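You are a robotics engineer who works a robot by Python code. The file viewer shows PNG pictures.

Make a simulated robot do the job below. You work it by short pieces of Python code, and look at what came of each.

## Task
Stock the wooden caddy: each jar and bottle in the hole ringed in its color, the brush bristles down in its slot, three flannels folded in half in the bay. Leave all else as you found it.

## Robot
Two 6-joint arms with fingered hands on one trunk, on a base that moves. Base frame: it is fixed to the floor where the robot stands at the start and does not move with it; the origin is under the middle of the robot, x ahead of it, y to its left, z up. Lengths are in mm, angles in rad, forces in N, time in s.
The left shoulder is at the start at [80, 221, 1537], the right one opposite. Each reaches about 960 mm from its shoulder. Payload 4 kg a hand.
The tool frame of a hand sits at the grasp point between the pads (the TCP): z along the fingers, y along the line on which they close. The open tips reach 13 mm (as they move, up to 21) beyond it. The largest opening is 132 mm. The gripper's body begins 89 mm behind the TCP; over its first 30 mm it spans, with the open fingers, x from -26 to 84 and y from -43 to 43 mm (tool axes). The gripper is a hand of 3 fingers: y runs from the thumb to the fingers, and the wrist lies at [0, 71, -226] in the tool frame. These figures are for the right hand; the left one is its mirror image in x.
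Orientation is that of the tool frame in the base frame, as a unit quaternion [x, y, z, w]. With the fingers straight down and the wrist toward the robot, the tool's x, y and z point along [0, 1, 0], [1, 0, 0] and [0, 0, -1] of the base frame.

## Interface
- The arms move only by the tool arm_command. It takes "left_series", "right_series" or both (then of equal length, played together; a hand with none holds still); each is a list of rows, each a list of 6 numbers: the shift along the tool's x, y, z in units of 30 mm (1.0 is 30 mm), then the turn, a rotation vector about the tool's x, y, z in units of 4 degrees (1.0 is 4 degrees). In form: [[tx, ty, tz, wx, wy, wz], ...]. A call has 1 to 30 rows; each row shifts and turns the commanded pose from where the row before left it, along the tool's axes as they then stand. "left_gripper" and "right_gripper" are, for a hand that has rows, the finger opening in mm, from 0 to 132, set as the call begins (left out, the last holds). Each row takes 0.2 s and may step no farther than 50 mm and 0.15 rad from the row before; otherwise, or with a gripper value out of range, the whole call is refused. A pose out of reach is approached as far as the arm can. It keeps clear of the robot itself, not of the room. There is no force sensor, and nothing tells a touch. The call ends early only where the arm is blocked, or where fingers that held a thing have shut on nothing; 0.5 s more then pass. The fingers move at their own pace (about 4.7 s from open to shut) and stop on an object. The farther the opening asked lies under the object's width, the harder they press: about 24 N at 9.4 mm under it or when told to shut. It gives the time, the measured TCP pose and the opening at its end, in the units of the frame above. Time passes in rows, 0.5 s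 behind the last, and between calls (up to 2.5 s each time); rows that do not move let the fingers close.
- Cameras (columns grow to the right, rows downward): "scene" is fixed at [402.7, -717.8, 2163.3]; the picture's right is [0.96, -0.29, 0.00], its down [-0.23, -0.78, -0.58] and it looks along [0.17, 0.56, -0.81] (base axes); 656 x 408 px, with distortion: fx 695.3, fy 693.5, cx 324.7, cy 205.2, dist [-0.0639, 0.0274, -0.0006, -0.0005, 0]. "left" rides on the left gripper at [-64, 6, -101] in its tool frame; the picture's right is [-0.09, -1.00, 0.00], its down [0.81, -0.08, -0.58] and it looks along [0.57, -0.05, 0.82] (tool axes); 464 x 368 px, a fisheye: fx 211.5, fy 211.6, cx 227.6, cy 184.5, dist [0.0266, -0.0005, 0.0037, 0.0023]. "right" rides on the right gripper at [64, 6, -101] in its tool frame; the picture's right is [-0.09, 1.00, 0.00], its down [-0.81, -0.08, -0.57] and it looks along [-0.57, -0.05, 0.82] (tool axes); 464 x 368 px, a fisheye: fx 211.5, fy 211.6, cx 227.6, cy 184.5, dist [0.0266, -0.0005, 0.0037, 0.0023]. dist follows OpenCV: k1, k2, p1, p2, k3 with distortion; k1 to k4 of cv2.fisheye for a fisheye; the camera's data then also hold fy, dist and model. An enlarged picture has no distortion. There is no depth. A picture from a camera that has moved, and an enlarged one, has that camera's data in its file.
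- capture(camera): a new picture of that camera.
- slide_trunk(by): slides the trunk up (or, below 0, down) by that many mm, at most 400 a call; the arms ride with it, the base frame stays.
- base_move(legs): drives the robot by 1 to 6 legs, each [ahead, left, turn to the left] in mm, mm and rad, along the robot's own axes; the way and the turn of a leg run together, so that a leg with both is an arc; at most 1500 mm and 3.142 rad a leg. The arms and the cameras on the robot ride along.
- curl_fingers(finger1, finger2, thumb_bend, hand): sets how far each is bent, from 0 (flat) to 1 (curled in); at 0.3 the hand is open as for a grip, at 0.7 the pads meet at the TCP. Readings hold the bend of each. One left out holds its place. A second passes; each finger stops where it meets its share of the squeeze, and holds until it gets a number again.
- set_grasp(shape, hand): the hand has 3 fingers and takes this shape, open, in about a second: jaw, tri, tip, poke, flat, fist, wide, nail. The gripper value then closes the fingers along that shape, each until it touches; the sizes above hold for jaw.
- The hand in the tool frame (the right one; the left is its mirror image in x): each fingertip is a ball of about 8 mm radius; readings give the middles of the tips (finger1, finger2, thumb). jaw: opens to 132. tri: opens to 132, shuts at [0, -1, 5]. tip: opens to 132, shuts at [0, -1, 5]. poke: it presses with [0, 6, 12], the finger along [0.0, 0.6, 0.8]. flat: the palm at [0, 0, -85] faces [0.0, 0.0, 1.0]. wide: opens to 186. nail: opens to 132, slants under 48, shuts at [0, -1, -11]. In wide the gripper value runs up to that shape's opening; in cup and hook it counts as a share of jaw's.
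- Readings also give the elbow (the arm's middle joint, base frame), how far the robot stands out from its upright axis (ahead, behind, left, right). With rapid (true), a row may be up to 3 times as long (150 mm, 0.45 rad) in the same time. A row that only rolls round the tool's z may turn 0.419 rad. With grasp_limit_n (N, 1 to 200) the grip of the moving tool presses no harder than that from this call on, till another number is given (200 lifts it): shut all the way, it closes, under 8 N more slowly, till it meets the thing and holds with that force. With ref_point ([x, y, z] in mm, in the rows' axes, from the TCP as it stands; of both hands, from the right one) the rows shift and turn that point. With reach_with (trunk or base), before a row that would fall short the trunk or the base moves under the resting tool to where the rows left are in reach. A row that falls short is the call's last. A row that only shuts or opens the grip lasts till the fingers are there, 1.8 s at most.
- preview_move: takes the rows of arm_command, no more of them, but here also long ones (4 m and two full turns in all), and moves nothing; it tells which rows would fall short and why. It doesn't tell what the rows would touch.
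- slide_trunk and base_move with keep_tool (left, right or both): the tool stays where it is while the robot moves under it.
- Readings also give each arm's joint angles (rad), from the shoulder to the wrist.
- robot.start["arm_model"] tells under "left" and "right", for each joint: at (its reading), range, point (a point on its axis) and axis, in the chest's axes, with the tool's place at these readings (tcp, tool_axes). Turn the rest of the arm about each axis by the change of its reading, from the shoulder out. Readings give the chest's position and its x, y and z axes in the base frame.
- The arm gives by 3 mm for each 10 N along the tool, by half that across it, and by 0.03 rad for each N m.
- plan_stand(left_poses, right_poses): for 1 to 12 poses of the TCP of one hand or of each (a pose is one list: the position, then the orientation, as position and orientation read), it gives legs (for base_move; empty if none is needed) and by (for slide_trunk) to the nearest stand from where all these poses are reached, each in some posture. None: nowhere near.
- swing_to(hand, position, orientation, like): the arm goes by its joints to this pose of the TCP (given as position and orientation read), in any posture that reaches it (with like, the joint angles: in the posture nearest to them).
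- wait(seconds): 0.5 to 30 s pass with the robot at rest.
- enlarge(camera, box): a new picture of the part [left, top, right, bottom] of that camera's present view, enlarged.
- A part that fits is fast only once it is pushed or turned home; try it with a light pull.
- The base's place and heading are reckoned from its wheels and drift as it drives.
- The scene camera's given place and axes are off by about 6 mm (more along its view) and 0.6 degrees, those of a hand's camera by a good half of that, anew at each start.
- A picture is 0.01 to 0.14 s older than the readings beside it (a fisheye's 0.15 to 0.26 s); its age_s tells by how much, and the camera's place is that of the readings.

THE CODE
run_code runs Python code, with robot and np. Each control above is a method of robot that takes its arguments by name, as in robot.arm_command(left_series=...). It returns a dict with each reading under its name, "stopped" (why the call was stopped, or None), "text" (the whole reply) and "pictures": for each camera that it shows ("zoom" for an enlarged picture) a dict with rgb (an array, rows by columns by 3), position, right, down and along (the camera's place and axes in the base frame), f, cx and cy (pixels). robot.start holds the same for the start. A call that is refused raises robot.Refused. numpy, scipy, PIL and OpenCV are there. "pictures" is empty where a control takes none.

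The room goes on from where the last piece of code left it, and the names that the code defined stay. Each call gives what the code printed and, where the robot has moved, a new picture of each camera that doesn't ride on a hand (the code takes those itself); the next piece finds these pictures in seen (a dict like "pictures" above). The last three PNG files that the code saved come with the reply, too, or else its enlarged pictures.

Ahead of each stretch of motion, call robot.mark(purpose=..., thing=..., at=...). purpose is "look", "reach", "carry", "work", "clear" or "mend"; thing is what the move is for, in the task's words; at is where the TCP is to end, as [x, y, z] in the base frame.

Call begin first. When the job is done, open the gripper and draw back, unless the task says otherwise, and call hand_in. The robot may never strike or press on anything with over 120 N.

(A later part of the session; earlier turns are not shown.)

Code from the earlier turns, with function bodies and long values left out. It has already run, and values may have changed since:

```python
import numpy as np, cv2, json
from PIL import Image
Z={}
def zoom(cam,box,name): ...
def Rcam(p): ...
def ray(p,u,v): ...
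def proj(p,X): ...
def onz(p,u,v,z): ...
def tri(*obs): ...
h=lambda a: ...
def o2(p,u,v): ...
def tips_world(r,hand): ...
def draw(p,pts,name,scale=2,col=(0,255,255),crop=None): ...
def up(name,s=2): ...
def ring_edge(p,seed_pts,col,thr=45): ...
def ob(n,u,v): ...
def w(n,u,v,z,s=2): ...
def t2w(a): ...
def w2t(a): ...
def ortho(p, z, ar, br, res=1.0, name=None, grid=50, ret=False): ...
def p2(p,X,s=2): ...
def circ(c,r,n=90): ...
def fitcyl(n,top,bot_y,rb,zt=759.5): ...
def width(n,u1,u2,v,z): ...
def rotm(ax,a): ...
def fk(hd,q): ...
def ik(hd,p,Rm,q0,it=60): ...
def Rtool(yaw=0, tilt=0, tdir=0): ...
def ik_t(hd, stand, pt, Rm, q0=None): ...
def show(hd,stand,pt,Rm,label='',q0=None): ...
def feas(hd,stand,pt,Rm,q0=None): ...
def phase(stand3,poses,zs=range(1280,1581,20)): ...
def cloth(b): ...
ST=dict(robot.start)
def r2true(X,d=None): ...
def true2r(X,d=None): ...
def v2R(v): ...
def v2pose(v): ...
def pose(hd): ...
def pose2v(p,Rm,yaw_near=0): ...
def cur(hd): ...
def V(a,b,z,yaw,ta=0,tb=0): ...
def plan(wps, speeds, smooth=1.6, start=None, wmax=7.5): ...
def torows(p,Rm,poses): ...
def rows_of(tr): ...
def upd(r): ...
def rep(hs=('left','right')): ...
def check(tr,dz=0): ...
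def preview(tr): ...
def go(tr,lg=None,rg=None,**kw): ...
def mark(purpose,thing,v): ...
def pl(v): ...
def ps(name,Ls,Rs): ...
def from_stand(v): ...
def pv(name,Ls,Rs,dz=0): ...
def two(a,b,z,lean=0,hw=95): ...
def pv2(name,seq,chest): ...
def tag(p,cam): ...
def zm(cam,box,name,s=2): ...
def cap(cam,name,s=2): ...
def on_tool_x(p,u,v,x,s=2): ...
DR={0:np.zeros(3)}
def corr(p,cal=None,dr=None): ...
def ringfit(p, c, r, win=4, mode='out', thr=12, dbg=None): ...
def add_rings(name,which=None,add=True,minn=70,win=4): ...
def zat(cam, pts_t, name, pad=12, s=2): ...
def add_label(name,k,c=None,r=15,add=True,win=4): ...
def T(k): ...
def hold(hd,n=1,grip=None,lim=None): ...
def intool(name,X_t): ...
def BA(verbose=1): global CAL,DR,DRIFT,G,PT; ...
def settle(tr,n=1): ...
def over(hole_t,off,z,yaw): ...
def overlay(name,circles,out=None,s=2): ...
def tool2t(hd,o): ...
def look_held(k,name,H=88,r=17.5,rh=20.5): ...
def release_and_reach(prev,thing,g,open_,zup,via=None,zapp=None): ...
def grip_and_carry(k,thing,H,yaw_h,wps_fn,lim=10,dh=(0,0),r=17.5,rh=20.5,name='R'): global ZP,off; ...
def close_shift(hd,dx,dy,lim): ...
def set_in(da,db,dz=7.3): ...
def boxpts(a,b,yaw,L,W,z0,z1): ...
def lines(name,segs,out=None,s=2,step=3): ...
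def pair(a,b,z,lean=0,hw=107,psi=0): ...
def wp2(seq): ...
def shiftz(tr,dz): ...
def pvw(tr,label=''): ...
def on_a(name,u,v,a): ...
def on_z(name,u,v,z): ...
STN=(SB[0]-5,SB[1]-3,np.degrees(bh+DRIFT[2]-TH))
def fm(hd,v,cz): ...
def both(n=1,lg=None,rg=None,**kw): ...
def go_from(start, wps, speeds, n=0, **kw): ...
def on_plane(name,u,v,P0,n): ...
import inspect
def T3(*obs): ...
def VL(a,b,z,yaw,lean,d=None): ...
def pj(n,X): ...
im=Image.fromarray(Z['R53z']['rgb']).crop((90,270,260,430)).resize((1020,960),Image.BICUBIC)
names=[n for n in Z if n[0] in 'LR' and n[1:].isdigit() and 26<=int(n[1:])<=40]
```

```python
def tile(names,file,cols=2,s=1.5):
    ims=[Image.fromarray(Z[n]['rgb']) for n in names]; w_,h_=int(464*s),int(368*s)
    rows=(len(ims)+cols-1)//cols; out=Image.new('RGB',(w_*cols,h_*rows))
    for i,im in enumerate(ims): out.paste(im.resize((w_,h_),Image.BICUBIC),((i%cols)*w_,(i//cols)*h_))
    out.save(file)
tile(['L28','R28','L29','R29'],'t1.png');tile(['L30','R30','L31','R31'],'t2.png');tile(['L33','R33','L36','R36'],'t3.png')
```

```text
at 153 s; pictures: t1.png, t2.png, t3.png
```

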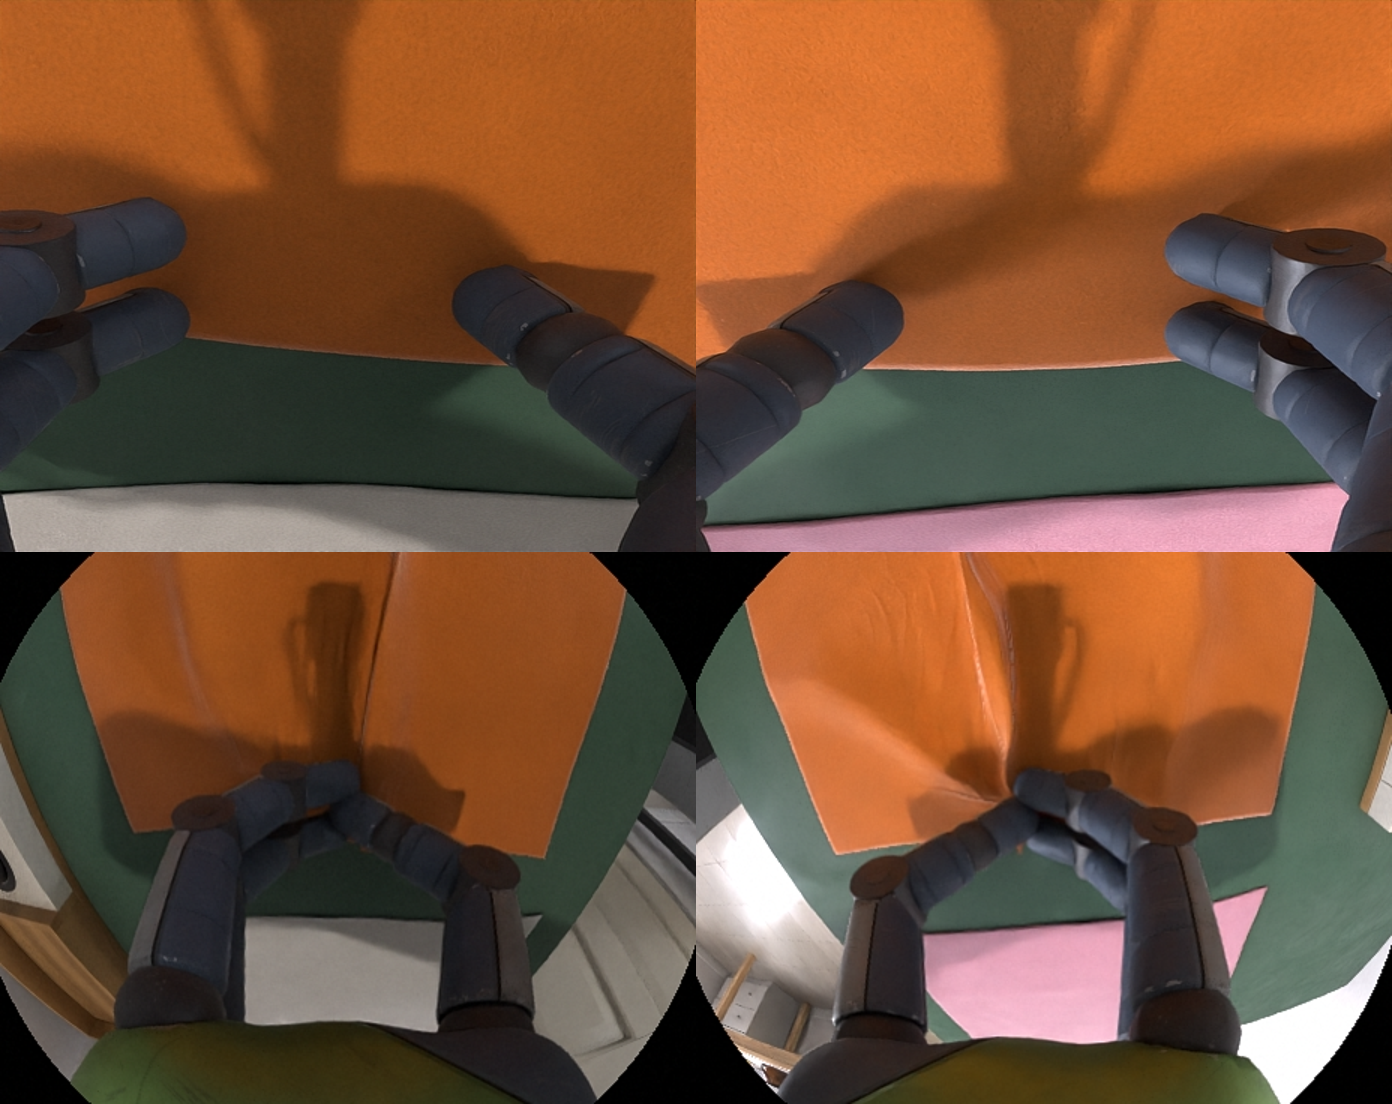

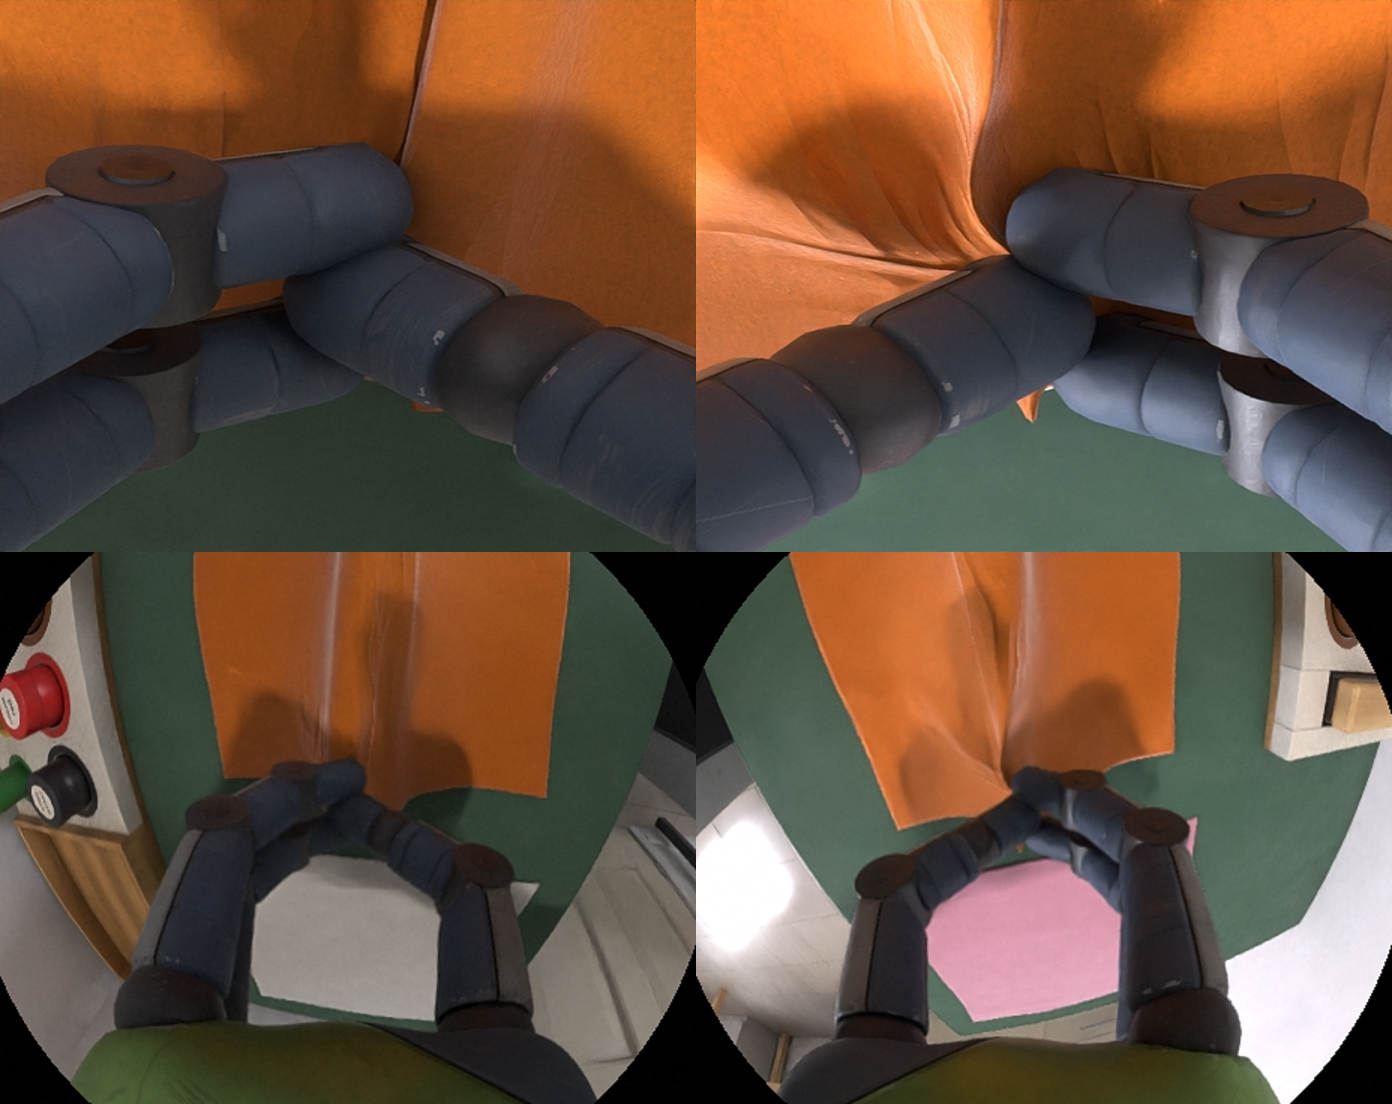

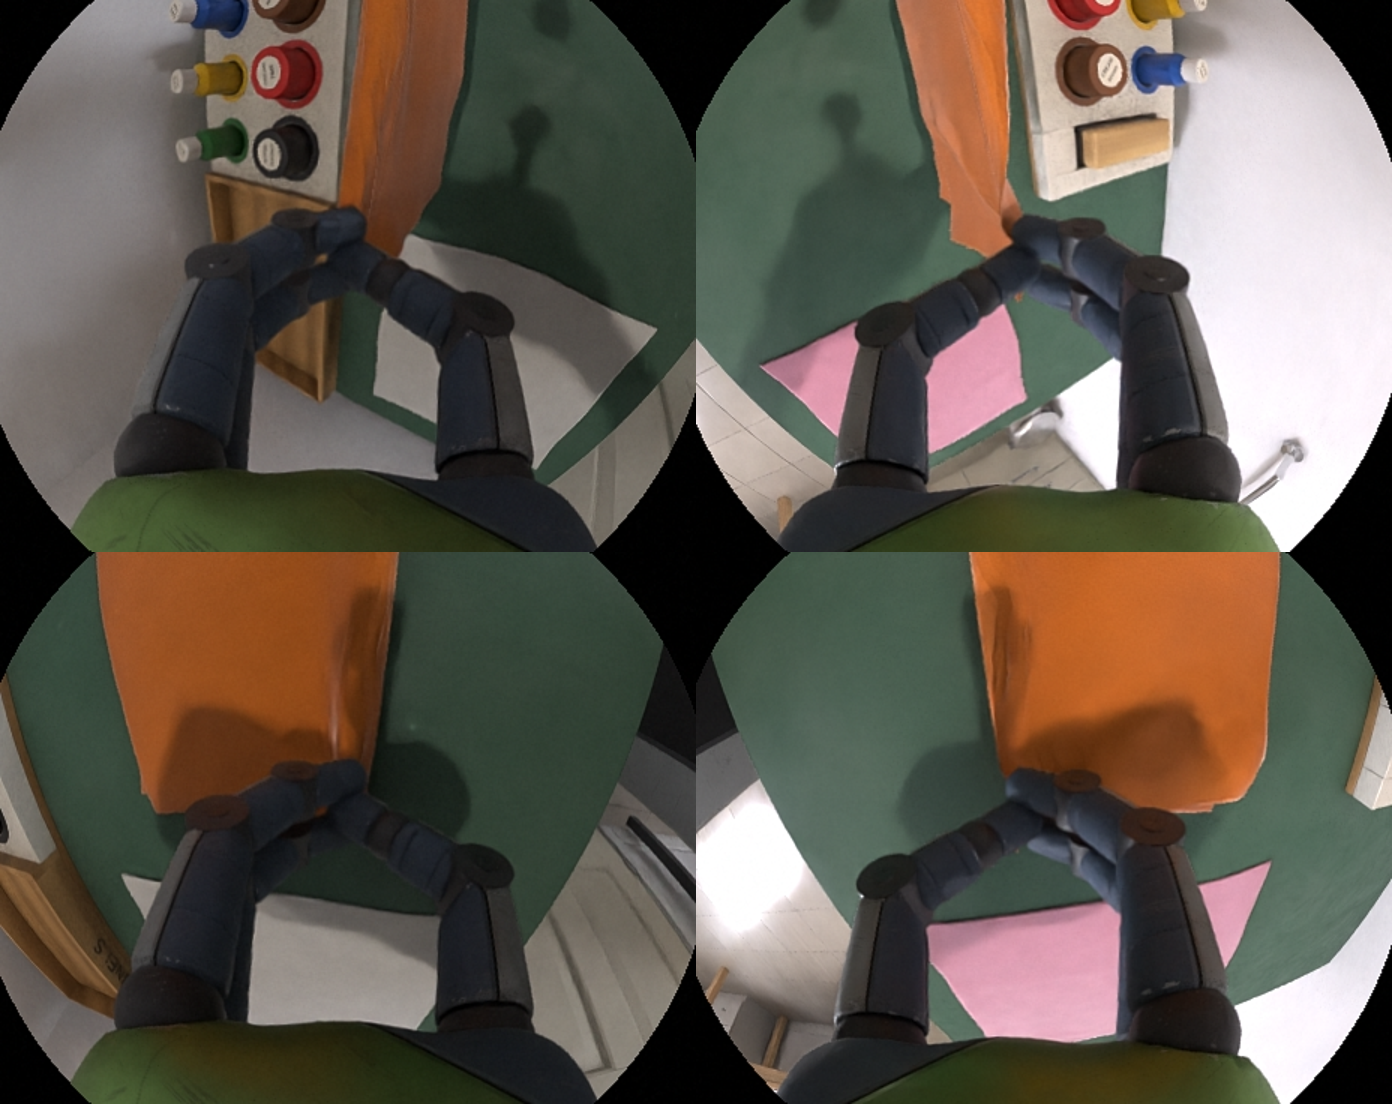

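```python
k=2/1.5
print('L29',[on_z('L29',u*k,(v-552)*k,762).round(0)[:2] for u,v in [(133,832),(545,857),(62,590),(625,592)]])
print('R29',[on_z('R29',(u-696)*k,(v-552)*k,762).round(0)[:2] for u,v in [(836,855),(1273,812),(748,600),(1315,600)]])
print('L31',[on_z('L31',u*k,(v-552)*k,762).round(0)[:2] for u,v in [(224,778),(546,797)]])
print('R31',[on_z('R31',(u-696)*k,(v-552)*k,762).round(0)[:2] for u,v in [(897,830),(1174,752)]])
print(Z['L28']['rgb'].shape,Z['L27']['rgb'].shape)
tile(['L27','R27'],'t1.png',s=2)
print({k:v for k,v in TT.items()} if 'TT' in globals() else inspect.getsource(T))
```

```text
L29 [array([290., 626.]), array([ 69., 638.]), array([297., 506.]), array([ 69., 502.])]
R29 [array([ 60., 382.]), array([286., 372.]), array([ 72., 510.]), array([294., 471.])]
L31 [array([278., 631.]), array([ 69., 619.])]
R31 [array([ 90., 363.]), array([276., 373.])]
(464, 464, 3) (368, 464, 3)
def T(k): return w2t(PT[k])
at 153 s; pictures: t1.png
```

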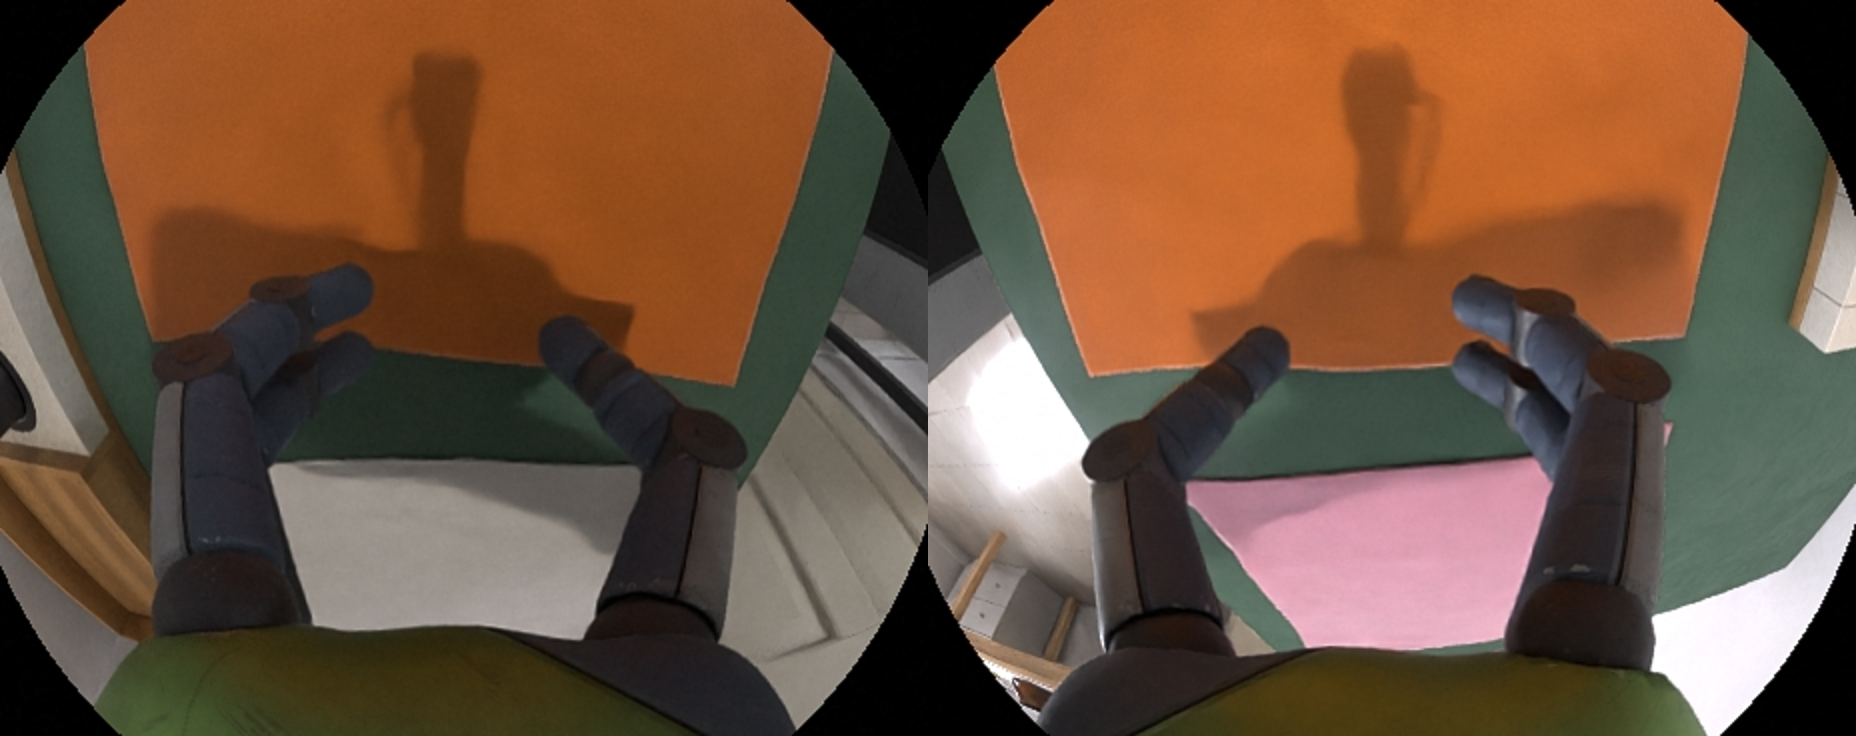

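```python
for d,ln in ((48,58),(52,55),(58,58),(44,52)):
    G=VL(245,551,868,d-90,ln,d); u=np.array([np.cos(np.radians(d)),np.sin(np.radians(d)),0,0,0,0])
    tr=settle(plan({'right':[G-55*u+[0,0,4,0,0,0],G]},[20,12]),1)
    print(d,ln);check(tr);pvw(tr)
```

```text
48 58
 check right rows 12 err 0.0 margin (np.float64(0.25), 4, 0) end q [-0.35 -0.35  1.48  1.29 -1.13  0.07] wrist max a 190 b 362 elbow min z 1164
 every row is in reach
52 55
 check right rows 12 err 0.0 margin (np.float64(0.24), 4, 0) end q [-0.33 -0.33  1.5   1.2  -1.23  0.13] wrist max a 191 b 362 elbow min z 1164
 every row is in reach
58 58
 check right rows 11 err 0.0 margin (np.float64(0.24), 4, 0) end q [-0.26 -0.28  1.43  1.2  -1.37  0.01] wrist max a 204 b 351 elbow min z 1162
 every row is in reach
44 52
 check right rows 12 err 0.0 margin (np.float64(0.25), 4, 0) end q [-0.43 -0.37  1.56  1.21 -1.04  0.29] wrist max a 189 b 377 elbow min z 1164
 every row is in reach
at 153 s; pictures: scene
```

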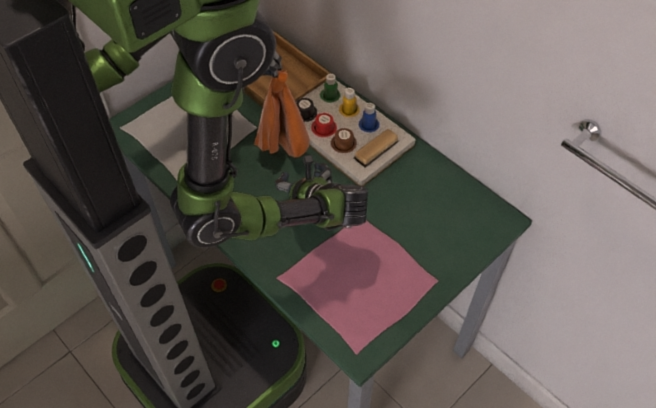

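```python
d,ln=50,58
G=VL(245,551,868,d-90,ln,d); u=np.array([np.cos(np.radians(d)),np.sin(np.radians(d)),0,0,0,0])
tr=settle(plan({'right':[G-55*u+[0,0,4,0,0,0],G]},[20,12]),2)
mark('mend','orange flannel',G)
go(tr,rg=56);rep(('right',))
cap('right','R54');cap('left','L54');zm('right',[150,70,310,210],'R54z')
```

```text
miss right [-0.6 -0.2 -0.2 -0.1  0.  -0.3]
right [244.4 550.8 867.8 -40.1  37.3  44.2] grip 55.4 q [-0.34 -0.35  1.49  1.27 -1.18  0.06] tips [[12.4, 34.9, 3.9], [-11.9, 35.4, 4.9], [0.0, -36.3, 4.1]]
chest z 1532.3 t 155.8
at 157 s; pictures: scene, R54.png, L54.png, R54z.png
```

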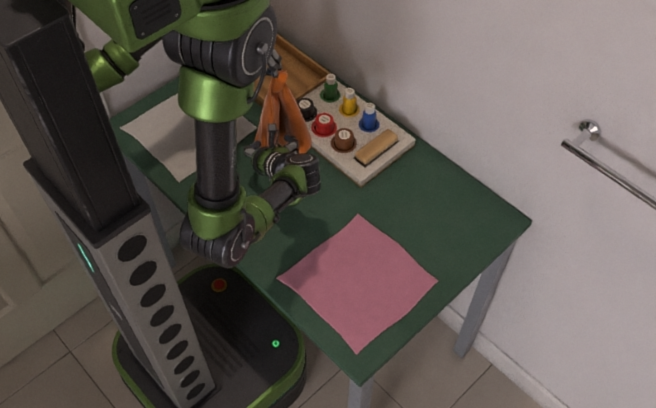

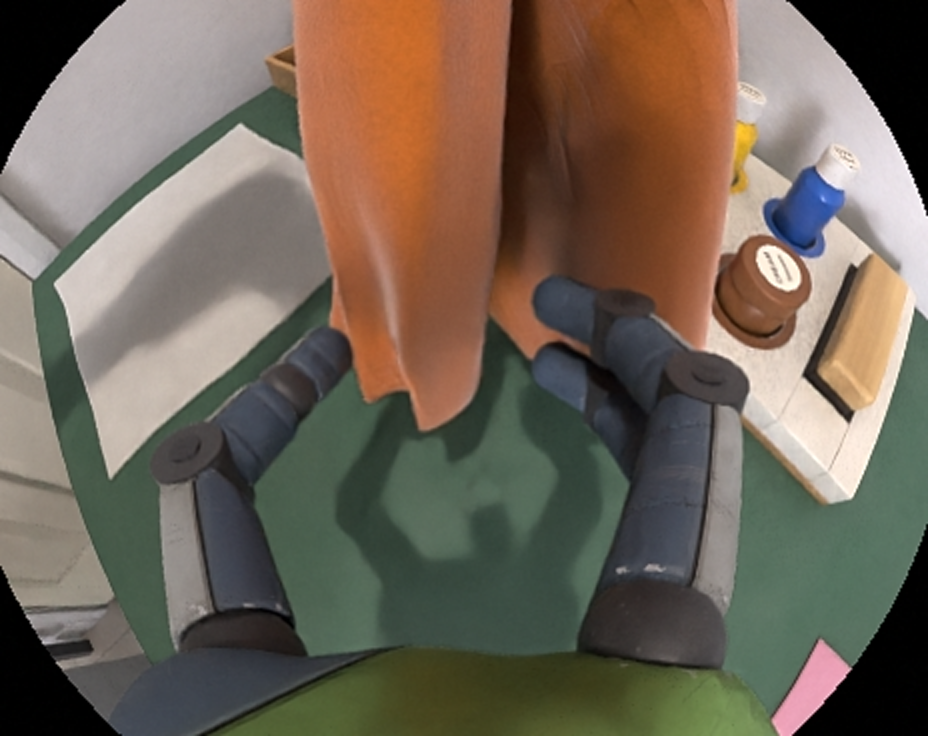

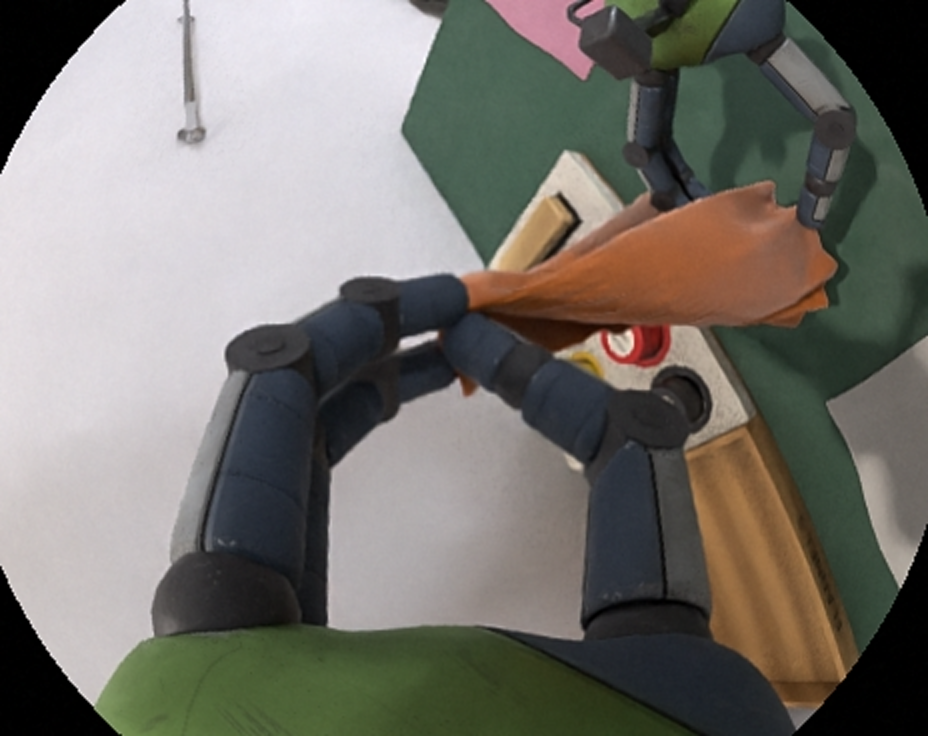

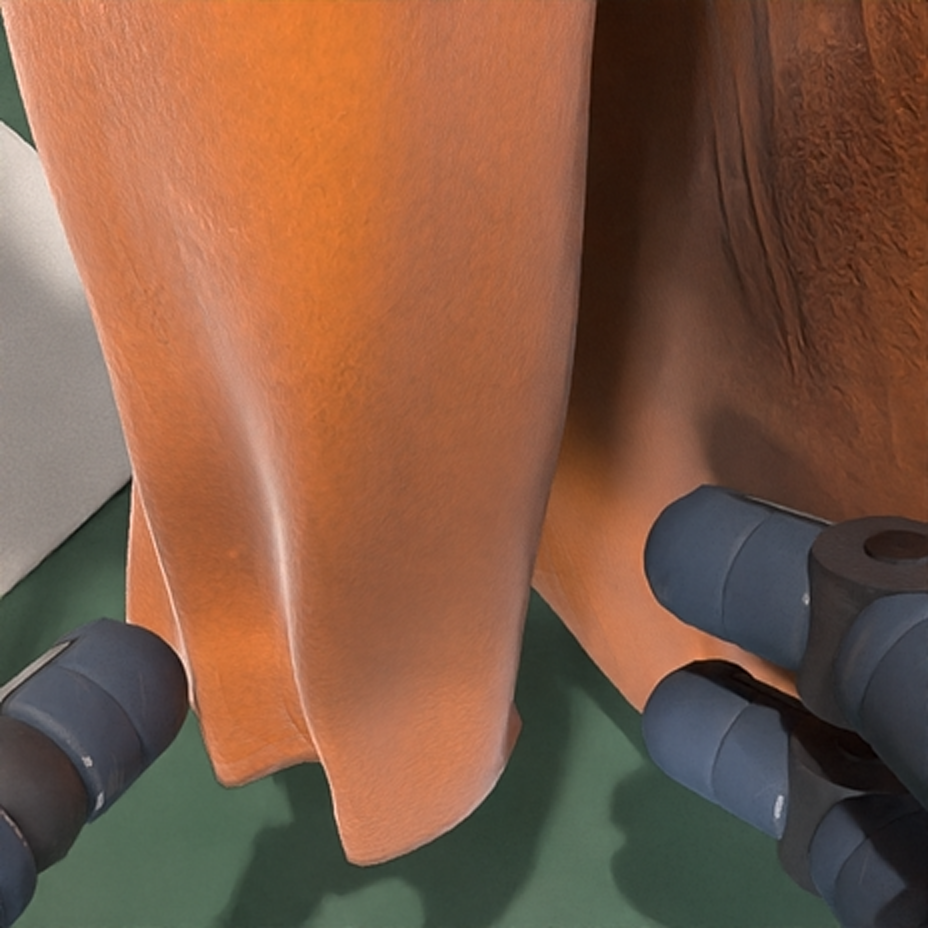

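```python
def in_tool(hd,X):
    p,Rm=pose(hd); return (Rm.T@(true2r(t2w(X))-p)).round(0)
for k,o in dict(A=(('R54z',350,865),('L54',772,183)),C1=(('R54z',222,785),('L54',797,207))).items():
    X,e=T3(*o);print(k,X,e,in_tool('right',X))
zm('left',[330,70,430,170],'L54z')
```

```text
A [228. 546. 853.] [0.7, 0.7] [-20.  -9.  -4.]
C1 [224. 566. 852.] [1.9, 1.9] [-14. -25.   7.]
at 157 s; pictures: L54z.png
```

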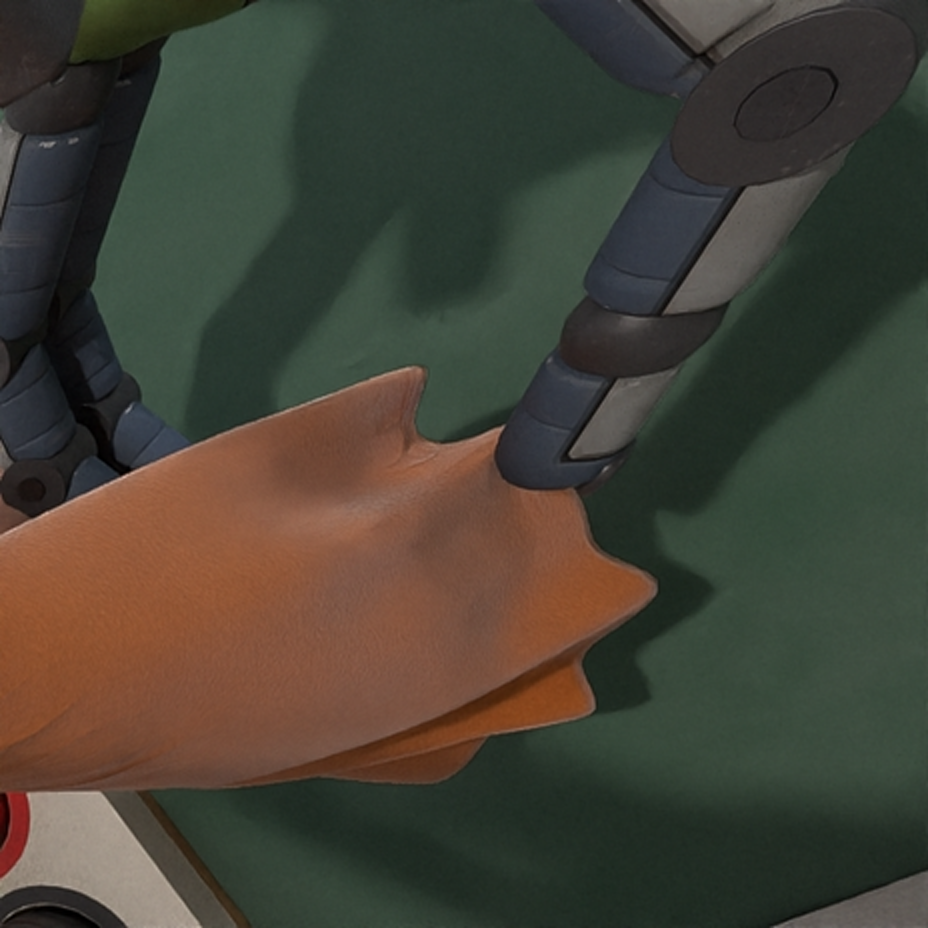

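```python
G2=G+[1.5,2,6,0,0,0]
tr=settle(plan({'right':[G2]},[6]),7)
go(tr,rg=0);hold('right',1,0);rep()
cap('right','R55');zm('right',[150,70,310,210],'R55z');zm('left',[330,70,430,170],'L55z')
```

```text
miss right [ 0.3 -0.  -0.2 -0.1  0.  -0.3]
left [ 285.1  572.4 1068.1  -59.9   28.1  -48.8] grip 7.0 q [-0.15 -0.39  2.31  0.23 -1.74 -0.84] tips [[-12.4, 5.4, 3.0], [11.5, 5.4, 2.7], [-0.4, -5.3, 0.0]]
right [246.8 553.  873.9 -40.1  37.3  44.2] grip 0.0 q [-0.34 -0.35  1.51  1.26 -1.18  0.08] tips [[11.8, 3.6, 4.8], [-11.5, 5.4, 5.4], [0.6, -5.5, 4.7]]
chest z 1532.3 t 160.3
at 161 s; pictures: scene, R55.png, R55z.png, L55z.png
```

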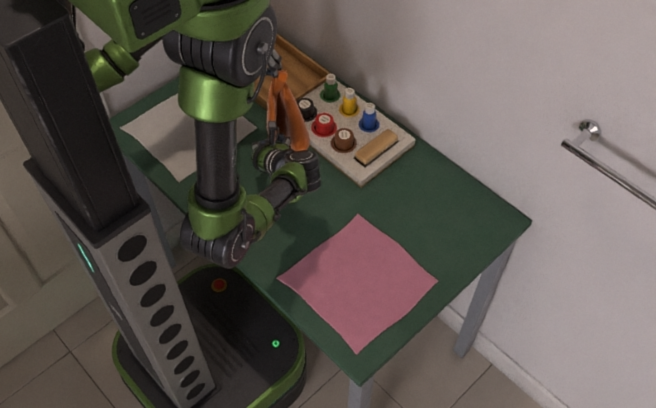

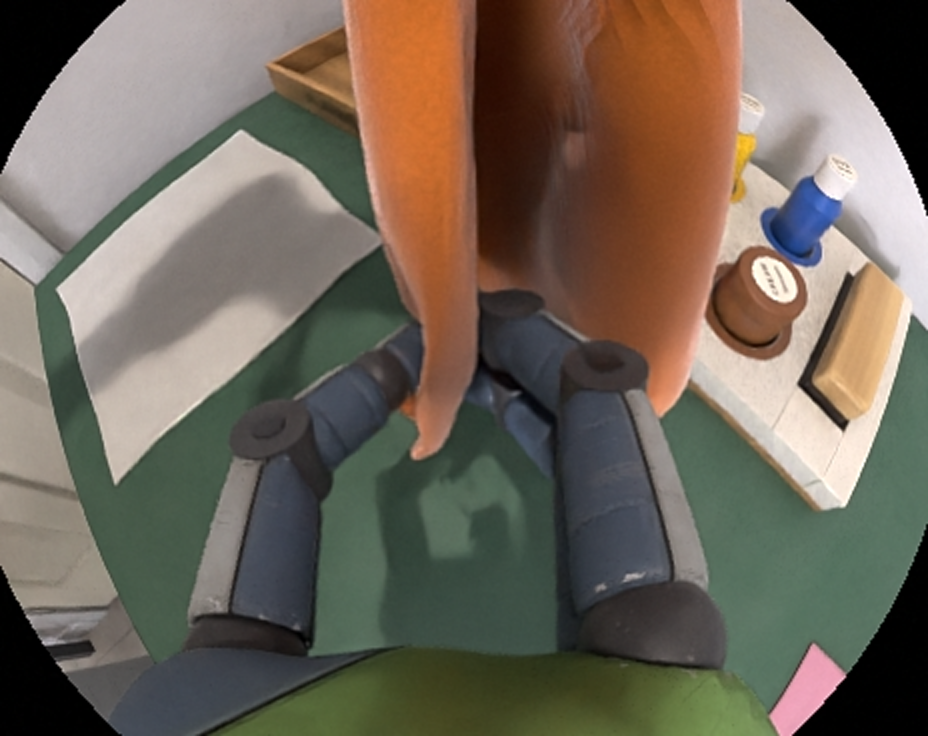

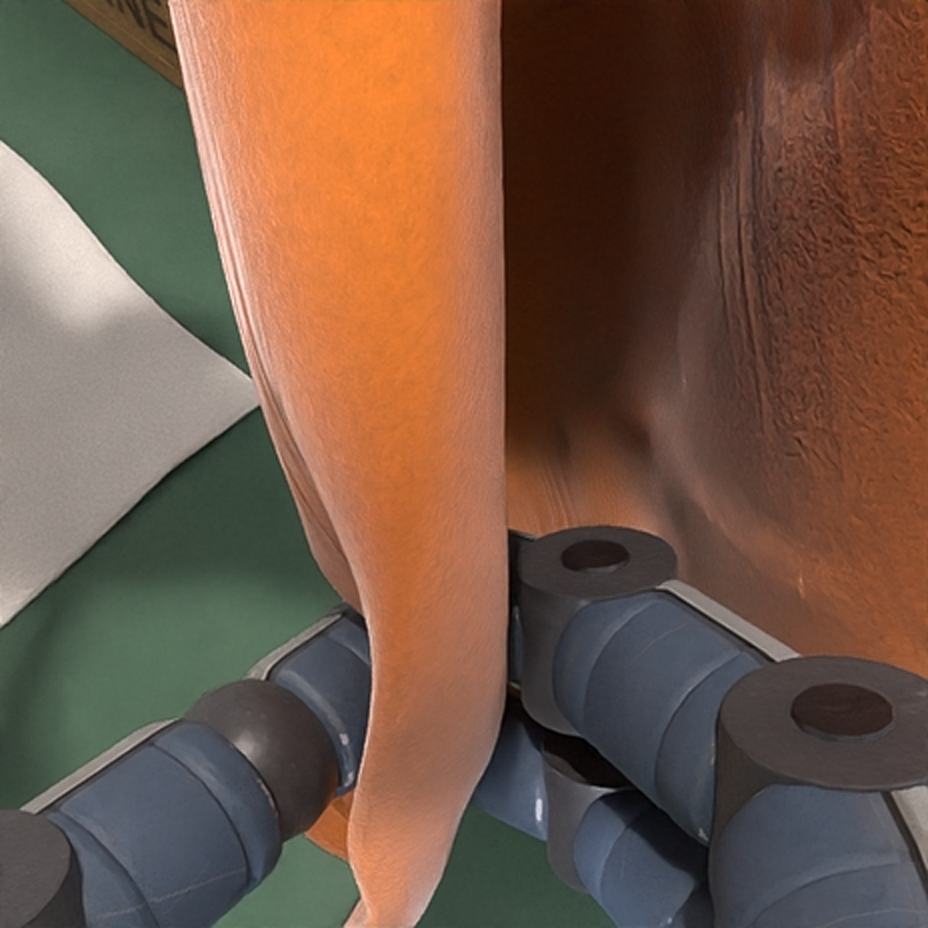

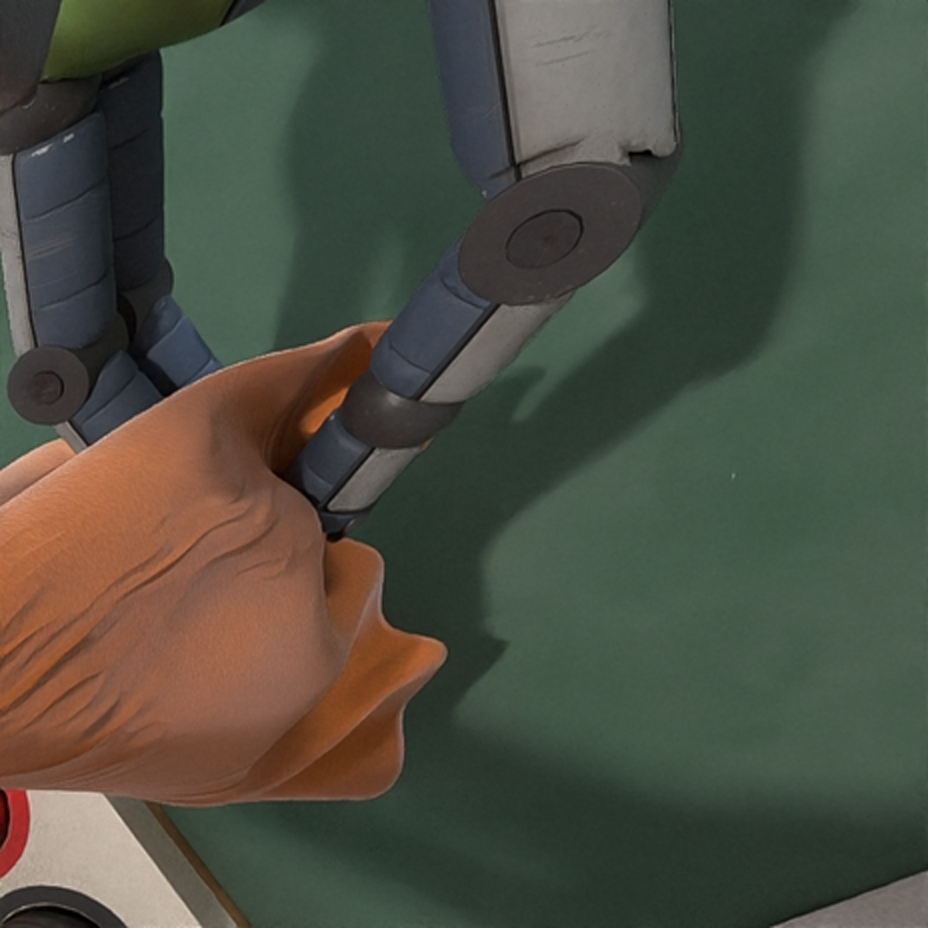

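```python
L0=cur('left');R0=cur('right')
Lf,Rf=pair(295,505,1005,46,96,0); Rf[5]=-6
Lw=[];Rw=[]
d0=R0[:3]-L0[:3]; d0/=np.linalg.norm(d0); d1=np.array([0,-1,0.]); om=np.arccos(d0@d1)
for s in (0.2,0.4,0.6,0.8,1.0):
    l=L0+(Lf-L0)*s; l[2]=L0[2]+(Lf[2]-L0[2])*s**1.5
    ln=56+(46-56)*s; l[4:]=VL(0,0,0,l[3],ln)[4:]
    dd=(np.sin((1-s)*om)*d0+np.sin(s*om)*d1)/np.sin(om)
    r=R0+(Rf-R0)*s; r[:3]=l[:3]+dd*(192 if s>0.3 else 194)
    Lw.append(l);Rw.append(r)
tr=settle(plan({'left':Lw,'right':Rw},16,wmax=5),4)
check(tr);print(np.linalg.norm(tr['left'][:,:3]-tr['right'][:,:3],axis=1).round(0))
if pvw(tr):
    mark('mend','orange flannel',Rf)
    r=go(tr);rep()
    cap('left','L56');cap('right','R56')
    zat('scene',[[200,350,762],[380,350,762],[200,650,1050],[380,650,1050]],'z56')
```

```text
check left rows 22 err 0.0 margin (np.float64(0.24), 2, 6) end q [-0.59 -0.37  2.18 -0.06 -1.72  0.58] wrist max a 210 b 792 elbow min z 1170
 check right rows 22 err 0.0 margin (np.float64(0.23), 4, 17) end q [-0.61 -0.36  2.17 -0.14 -1.78  0.62] wrist max a 182 b 433 elbow min z 1167
[198. 195. 194. 193. 192. 191. 191. 191. 190. 190. 191. 190. 190. 191. 190. 190. 191. 192. 192. 192. 192. 192.]
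 every row is in reach
  miss left [ 0.4 -0.3  0.1 -0.3  0.2  0.1]
  miss right [ 0.3 -0.8 -0.5 -0.1  0.2  0.4]
left [ 295.4  600.7 1005.1   -0.3   46.2    0.1] grip 6.2 q [-0.6  -0.38  2.19 -0.07 -1.72  0.59] tips [[-12.4, 5.4, 3.0], [11.6, 4.5, 3.5], [-0.4, -5.3, 0.0]]
right [ 295.3  408.2 1004.5   -0.1   46.2   -5.6] grip 0.0 q [-0.61 -0.38  2.18 -0.14 -1.76  0.62] tips [[12.5, 2.9, 5.2], [-11.5, 5.4, 5.4], [-0.6, -3.6, 4.6]]
chest z 1532.3 t 166.2
at 167 s; pictures: scene, L56.png, R56.png, z56.png
```

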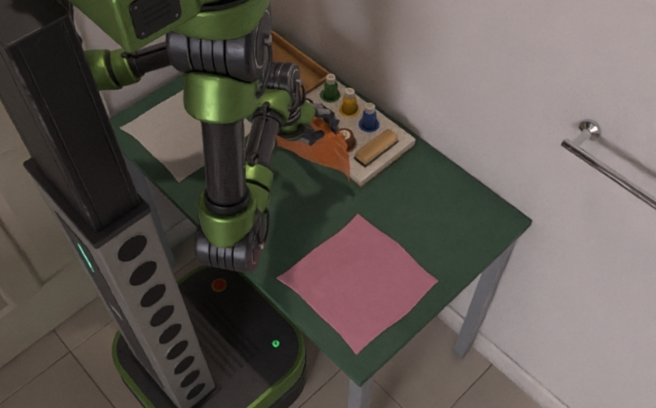

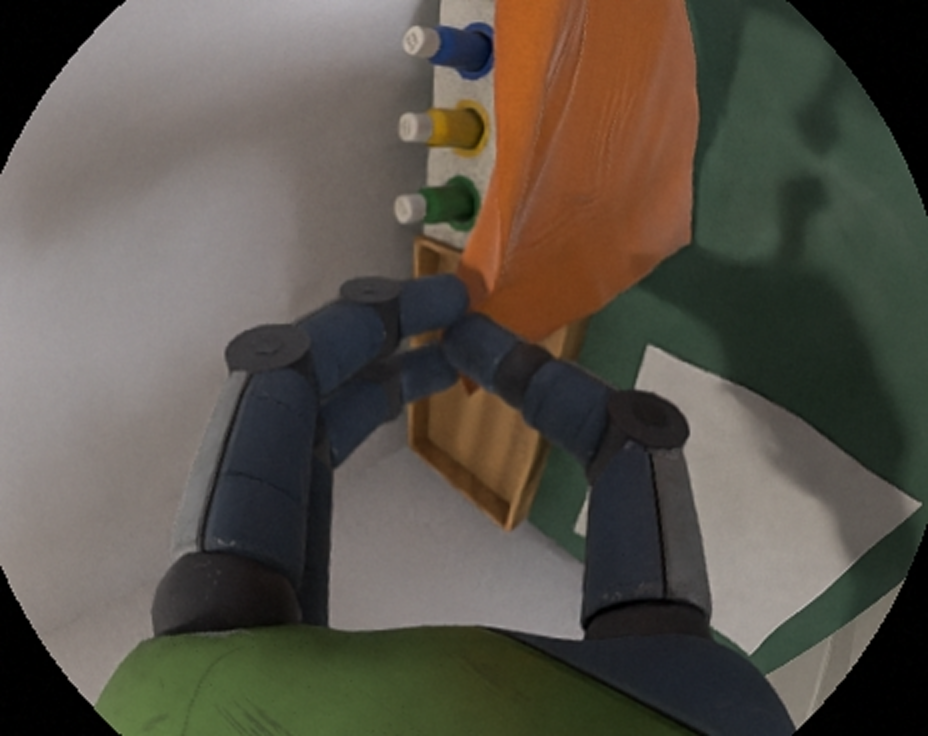

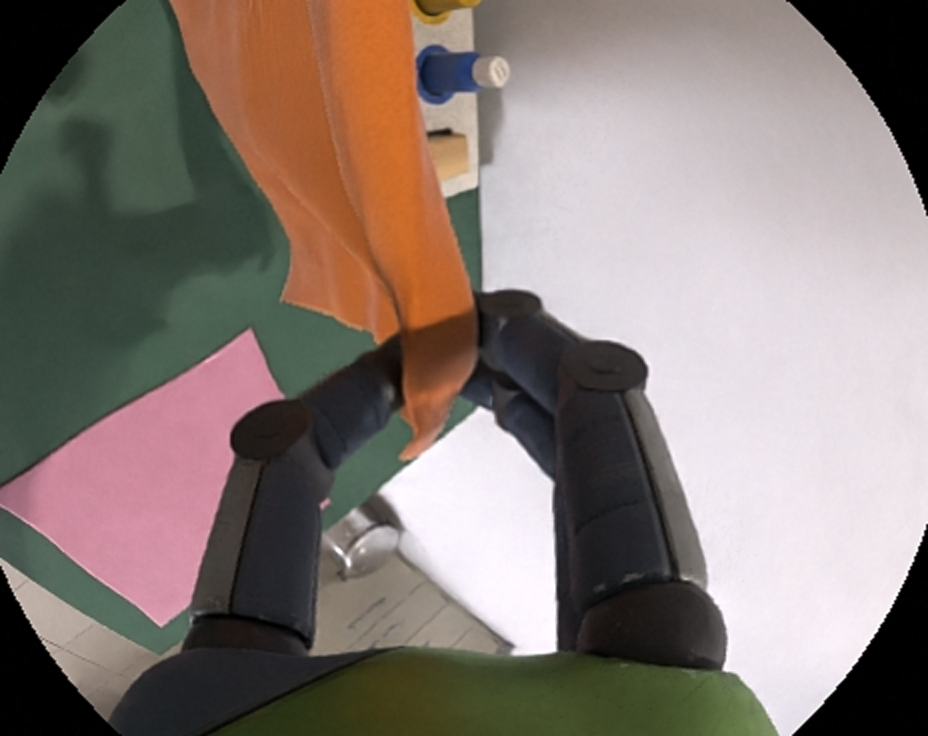

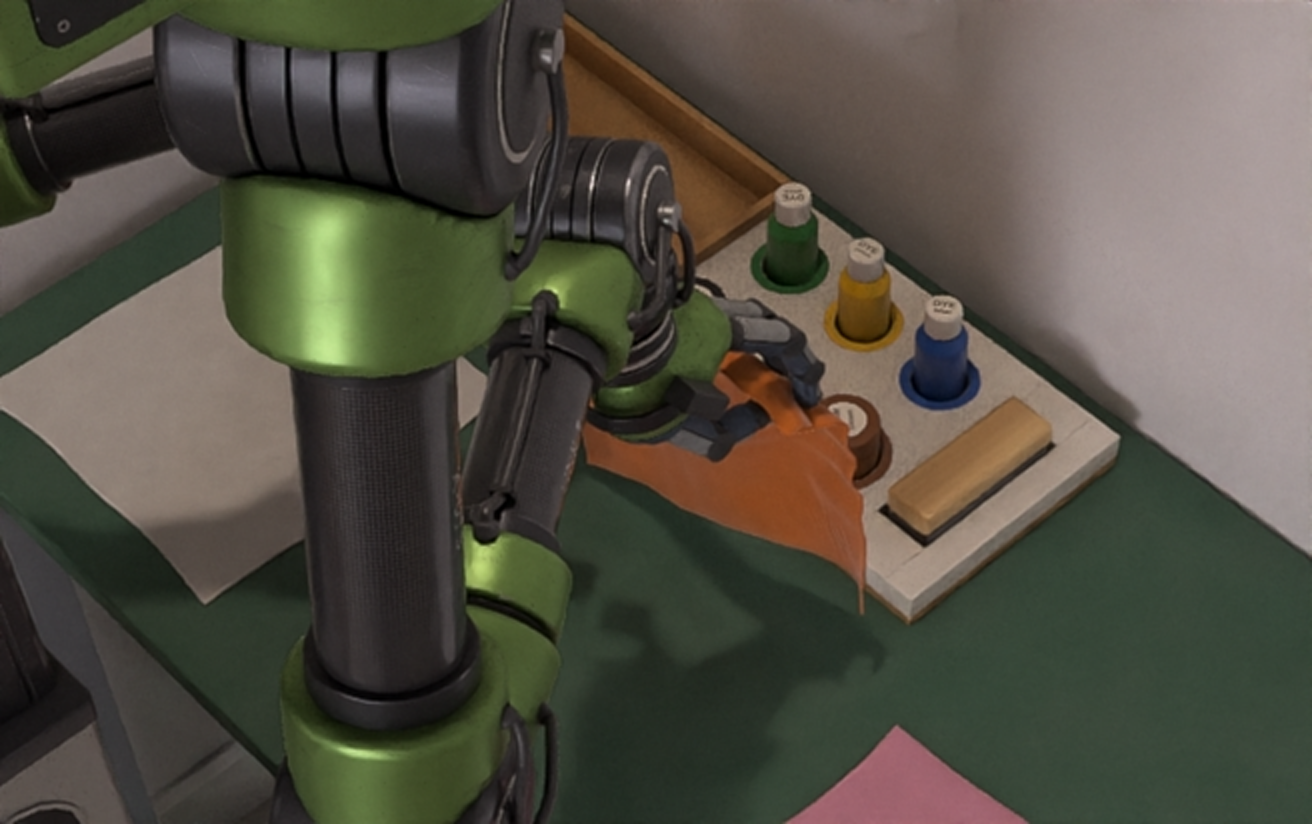

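```python
print(T3(('R56',282,298),('z56',862,612)),T3(('L56',690,243),('z56',588,462)))
zm('left',[220,0,400,180],'L56z');zm('right',[70,0,250,180],'R56z')
zat('scene',[[290,360,830],[300,640,830],[295,400,1020],[295,620,1020]],'z56b',pad=6)
```

```text
(array([316., 357., 825.]), [1.0, 1.0]) (array([297., 599., 775.]), [0.1, 0.1])
at 167 s; pictures: L56z.png, R56z.png, z56b.png
```

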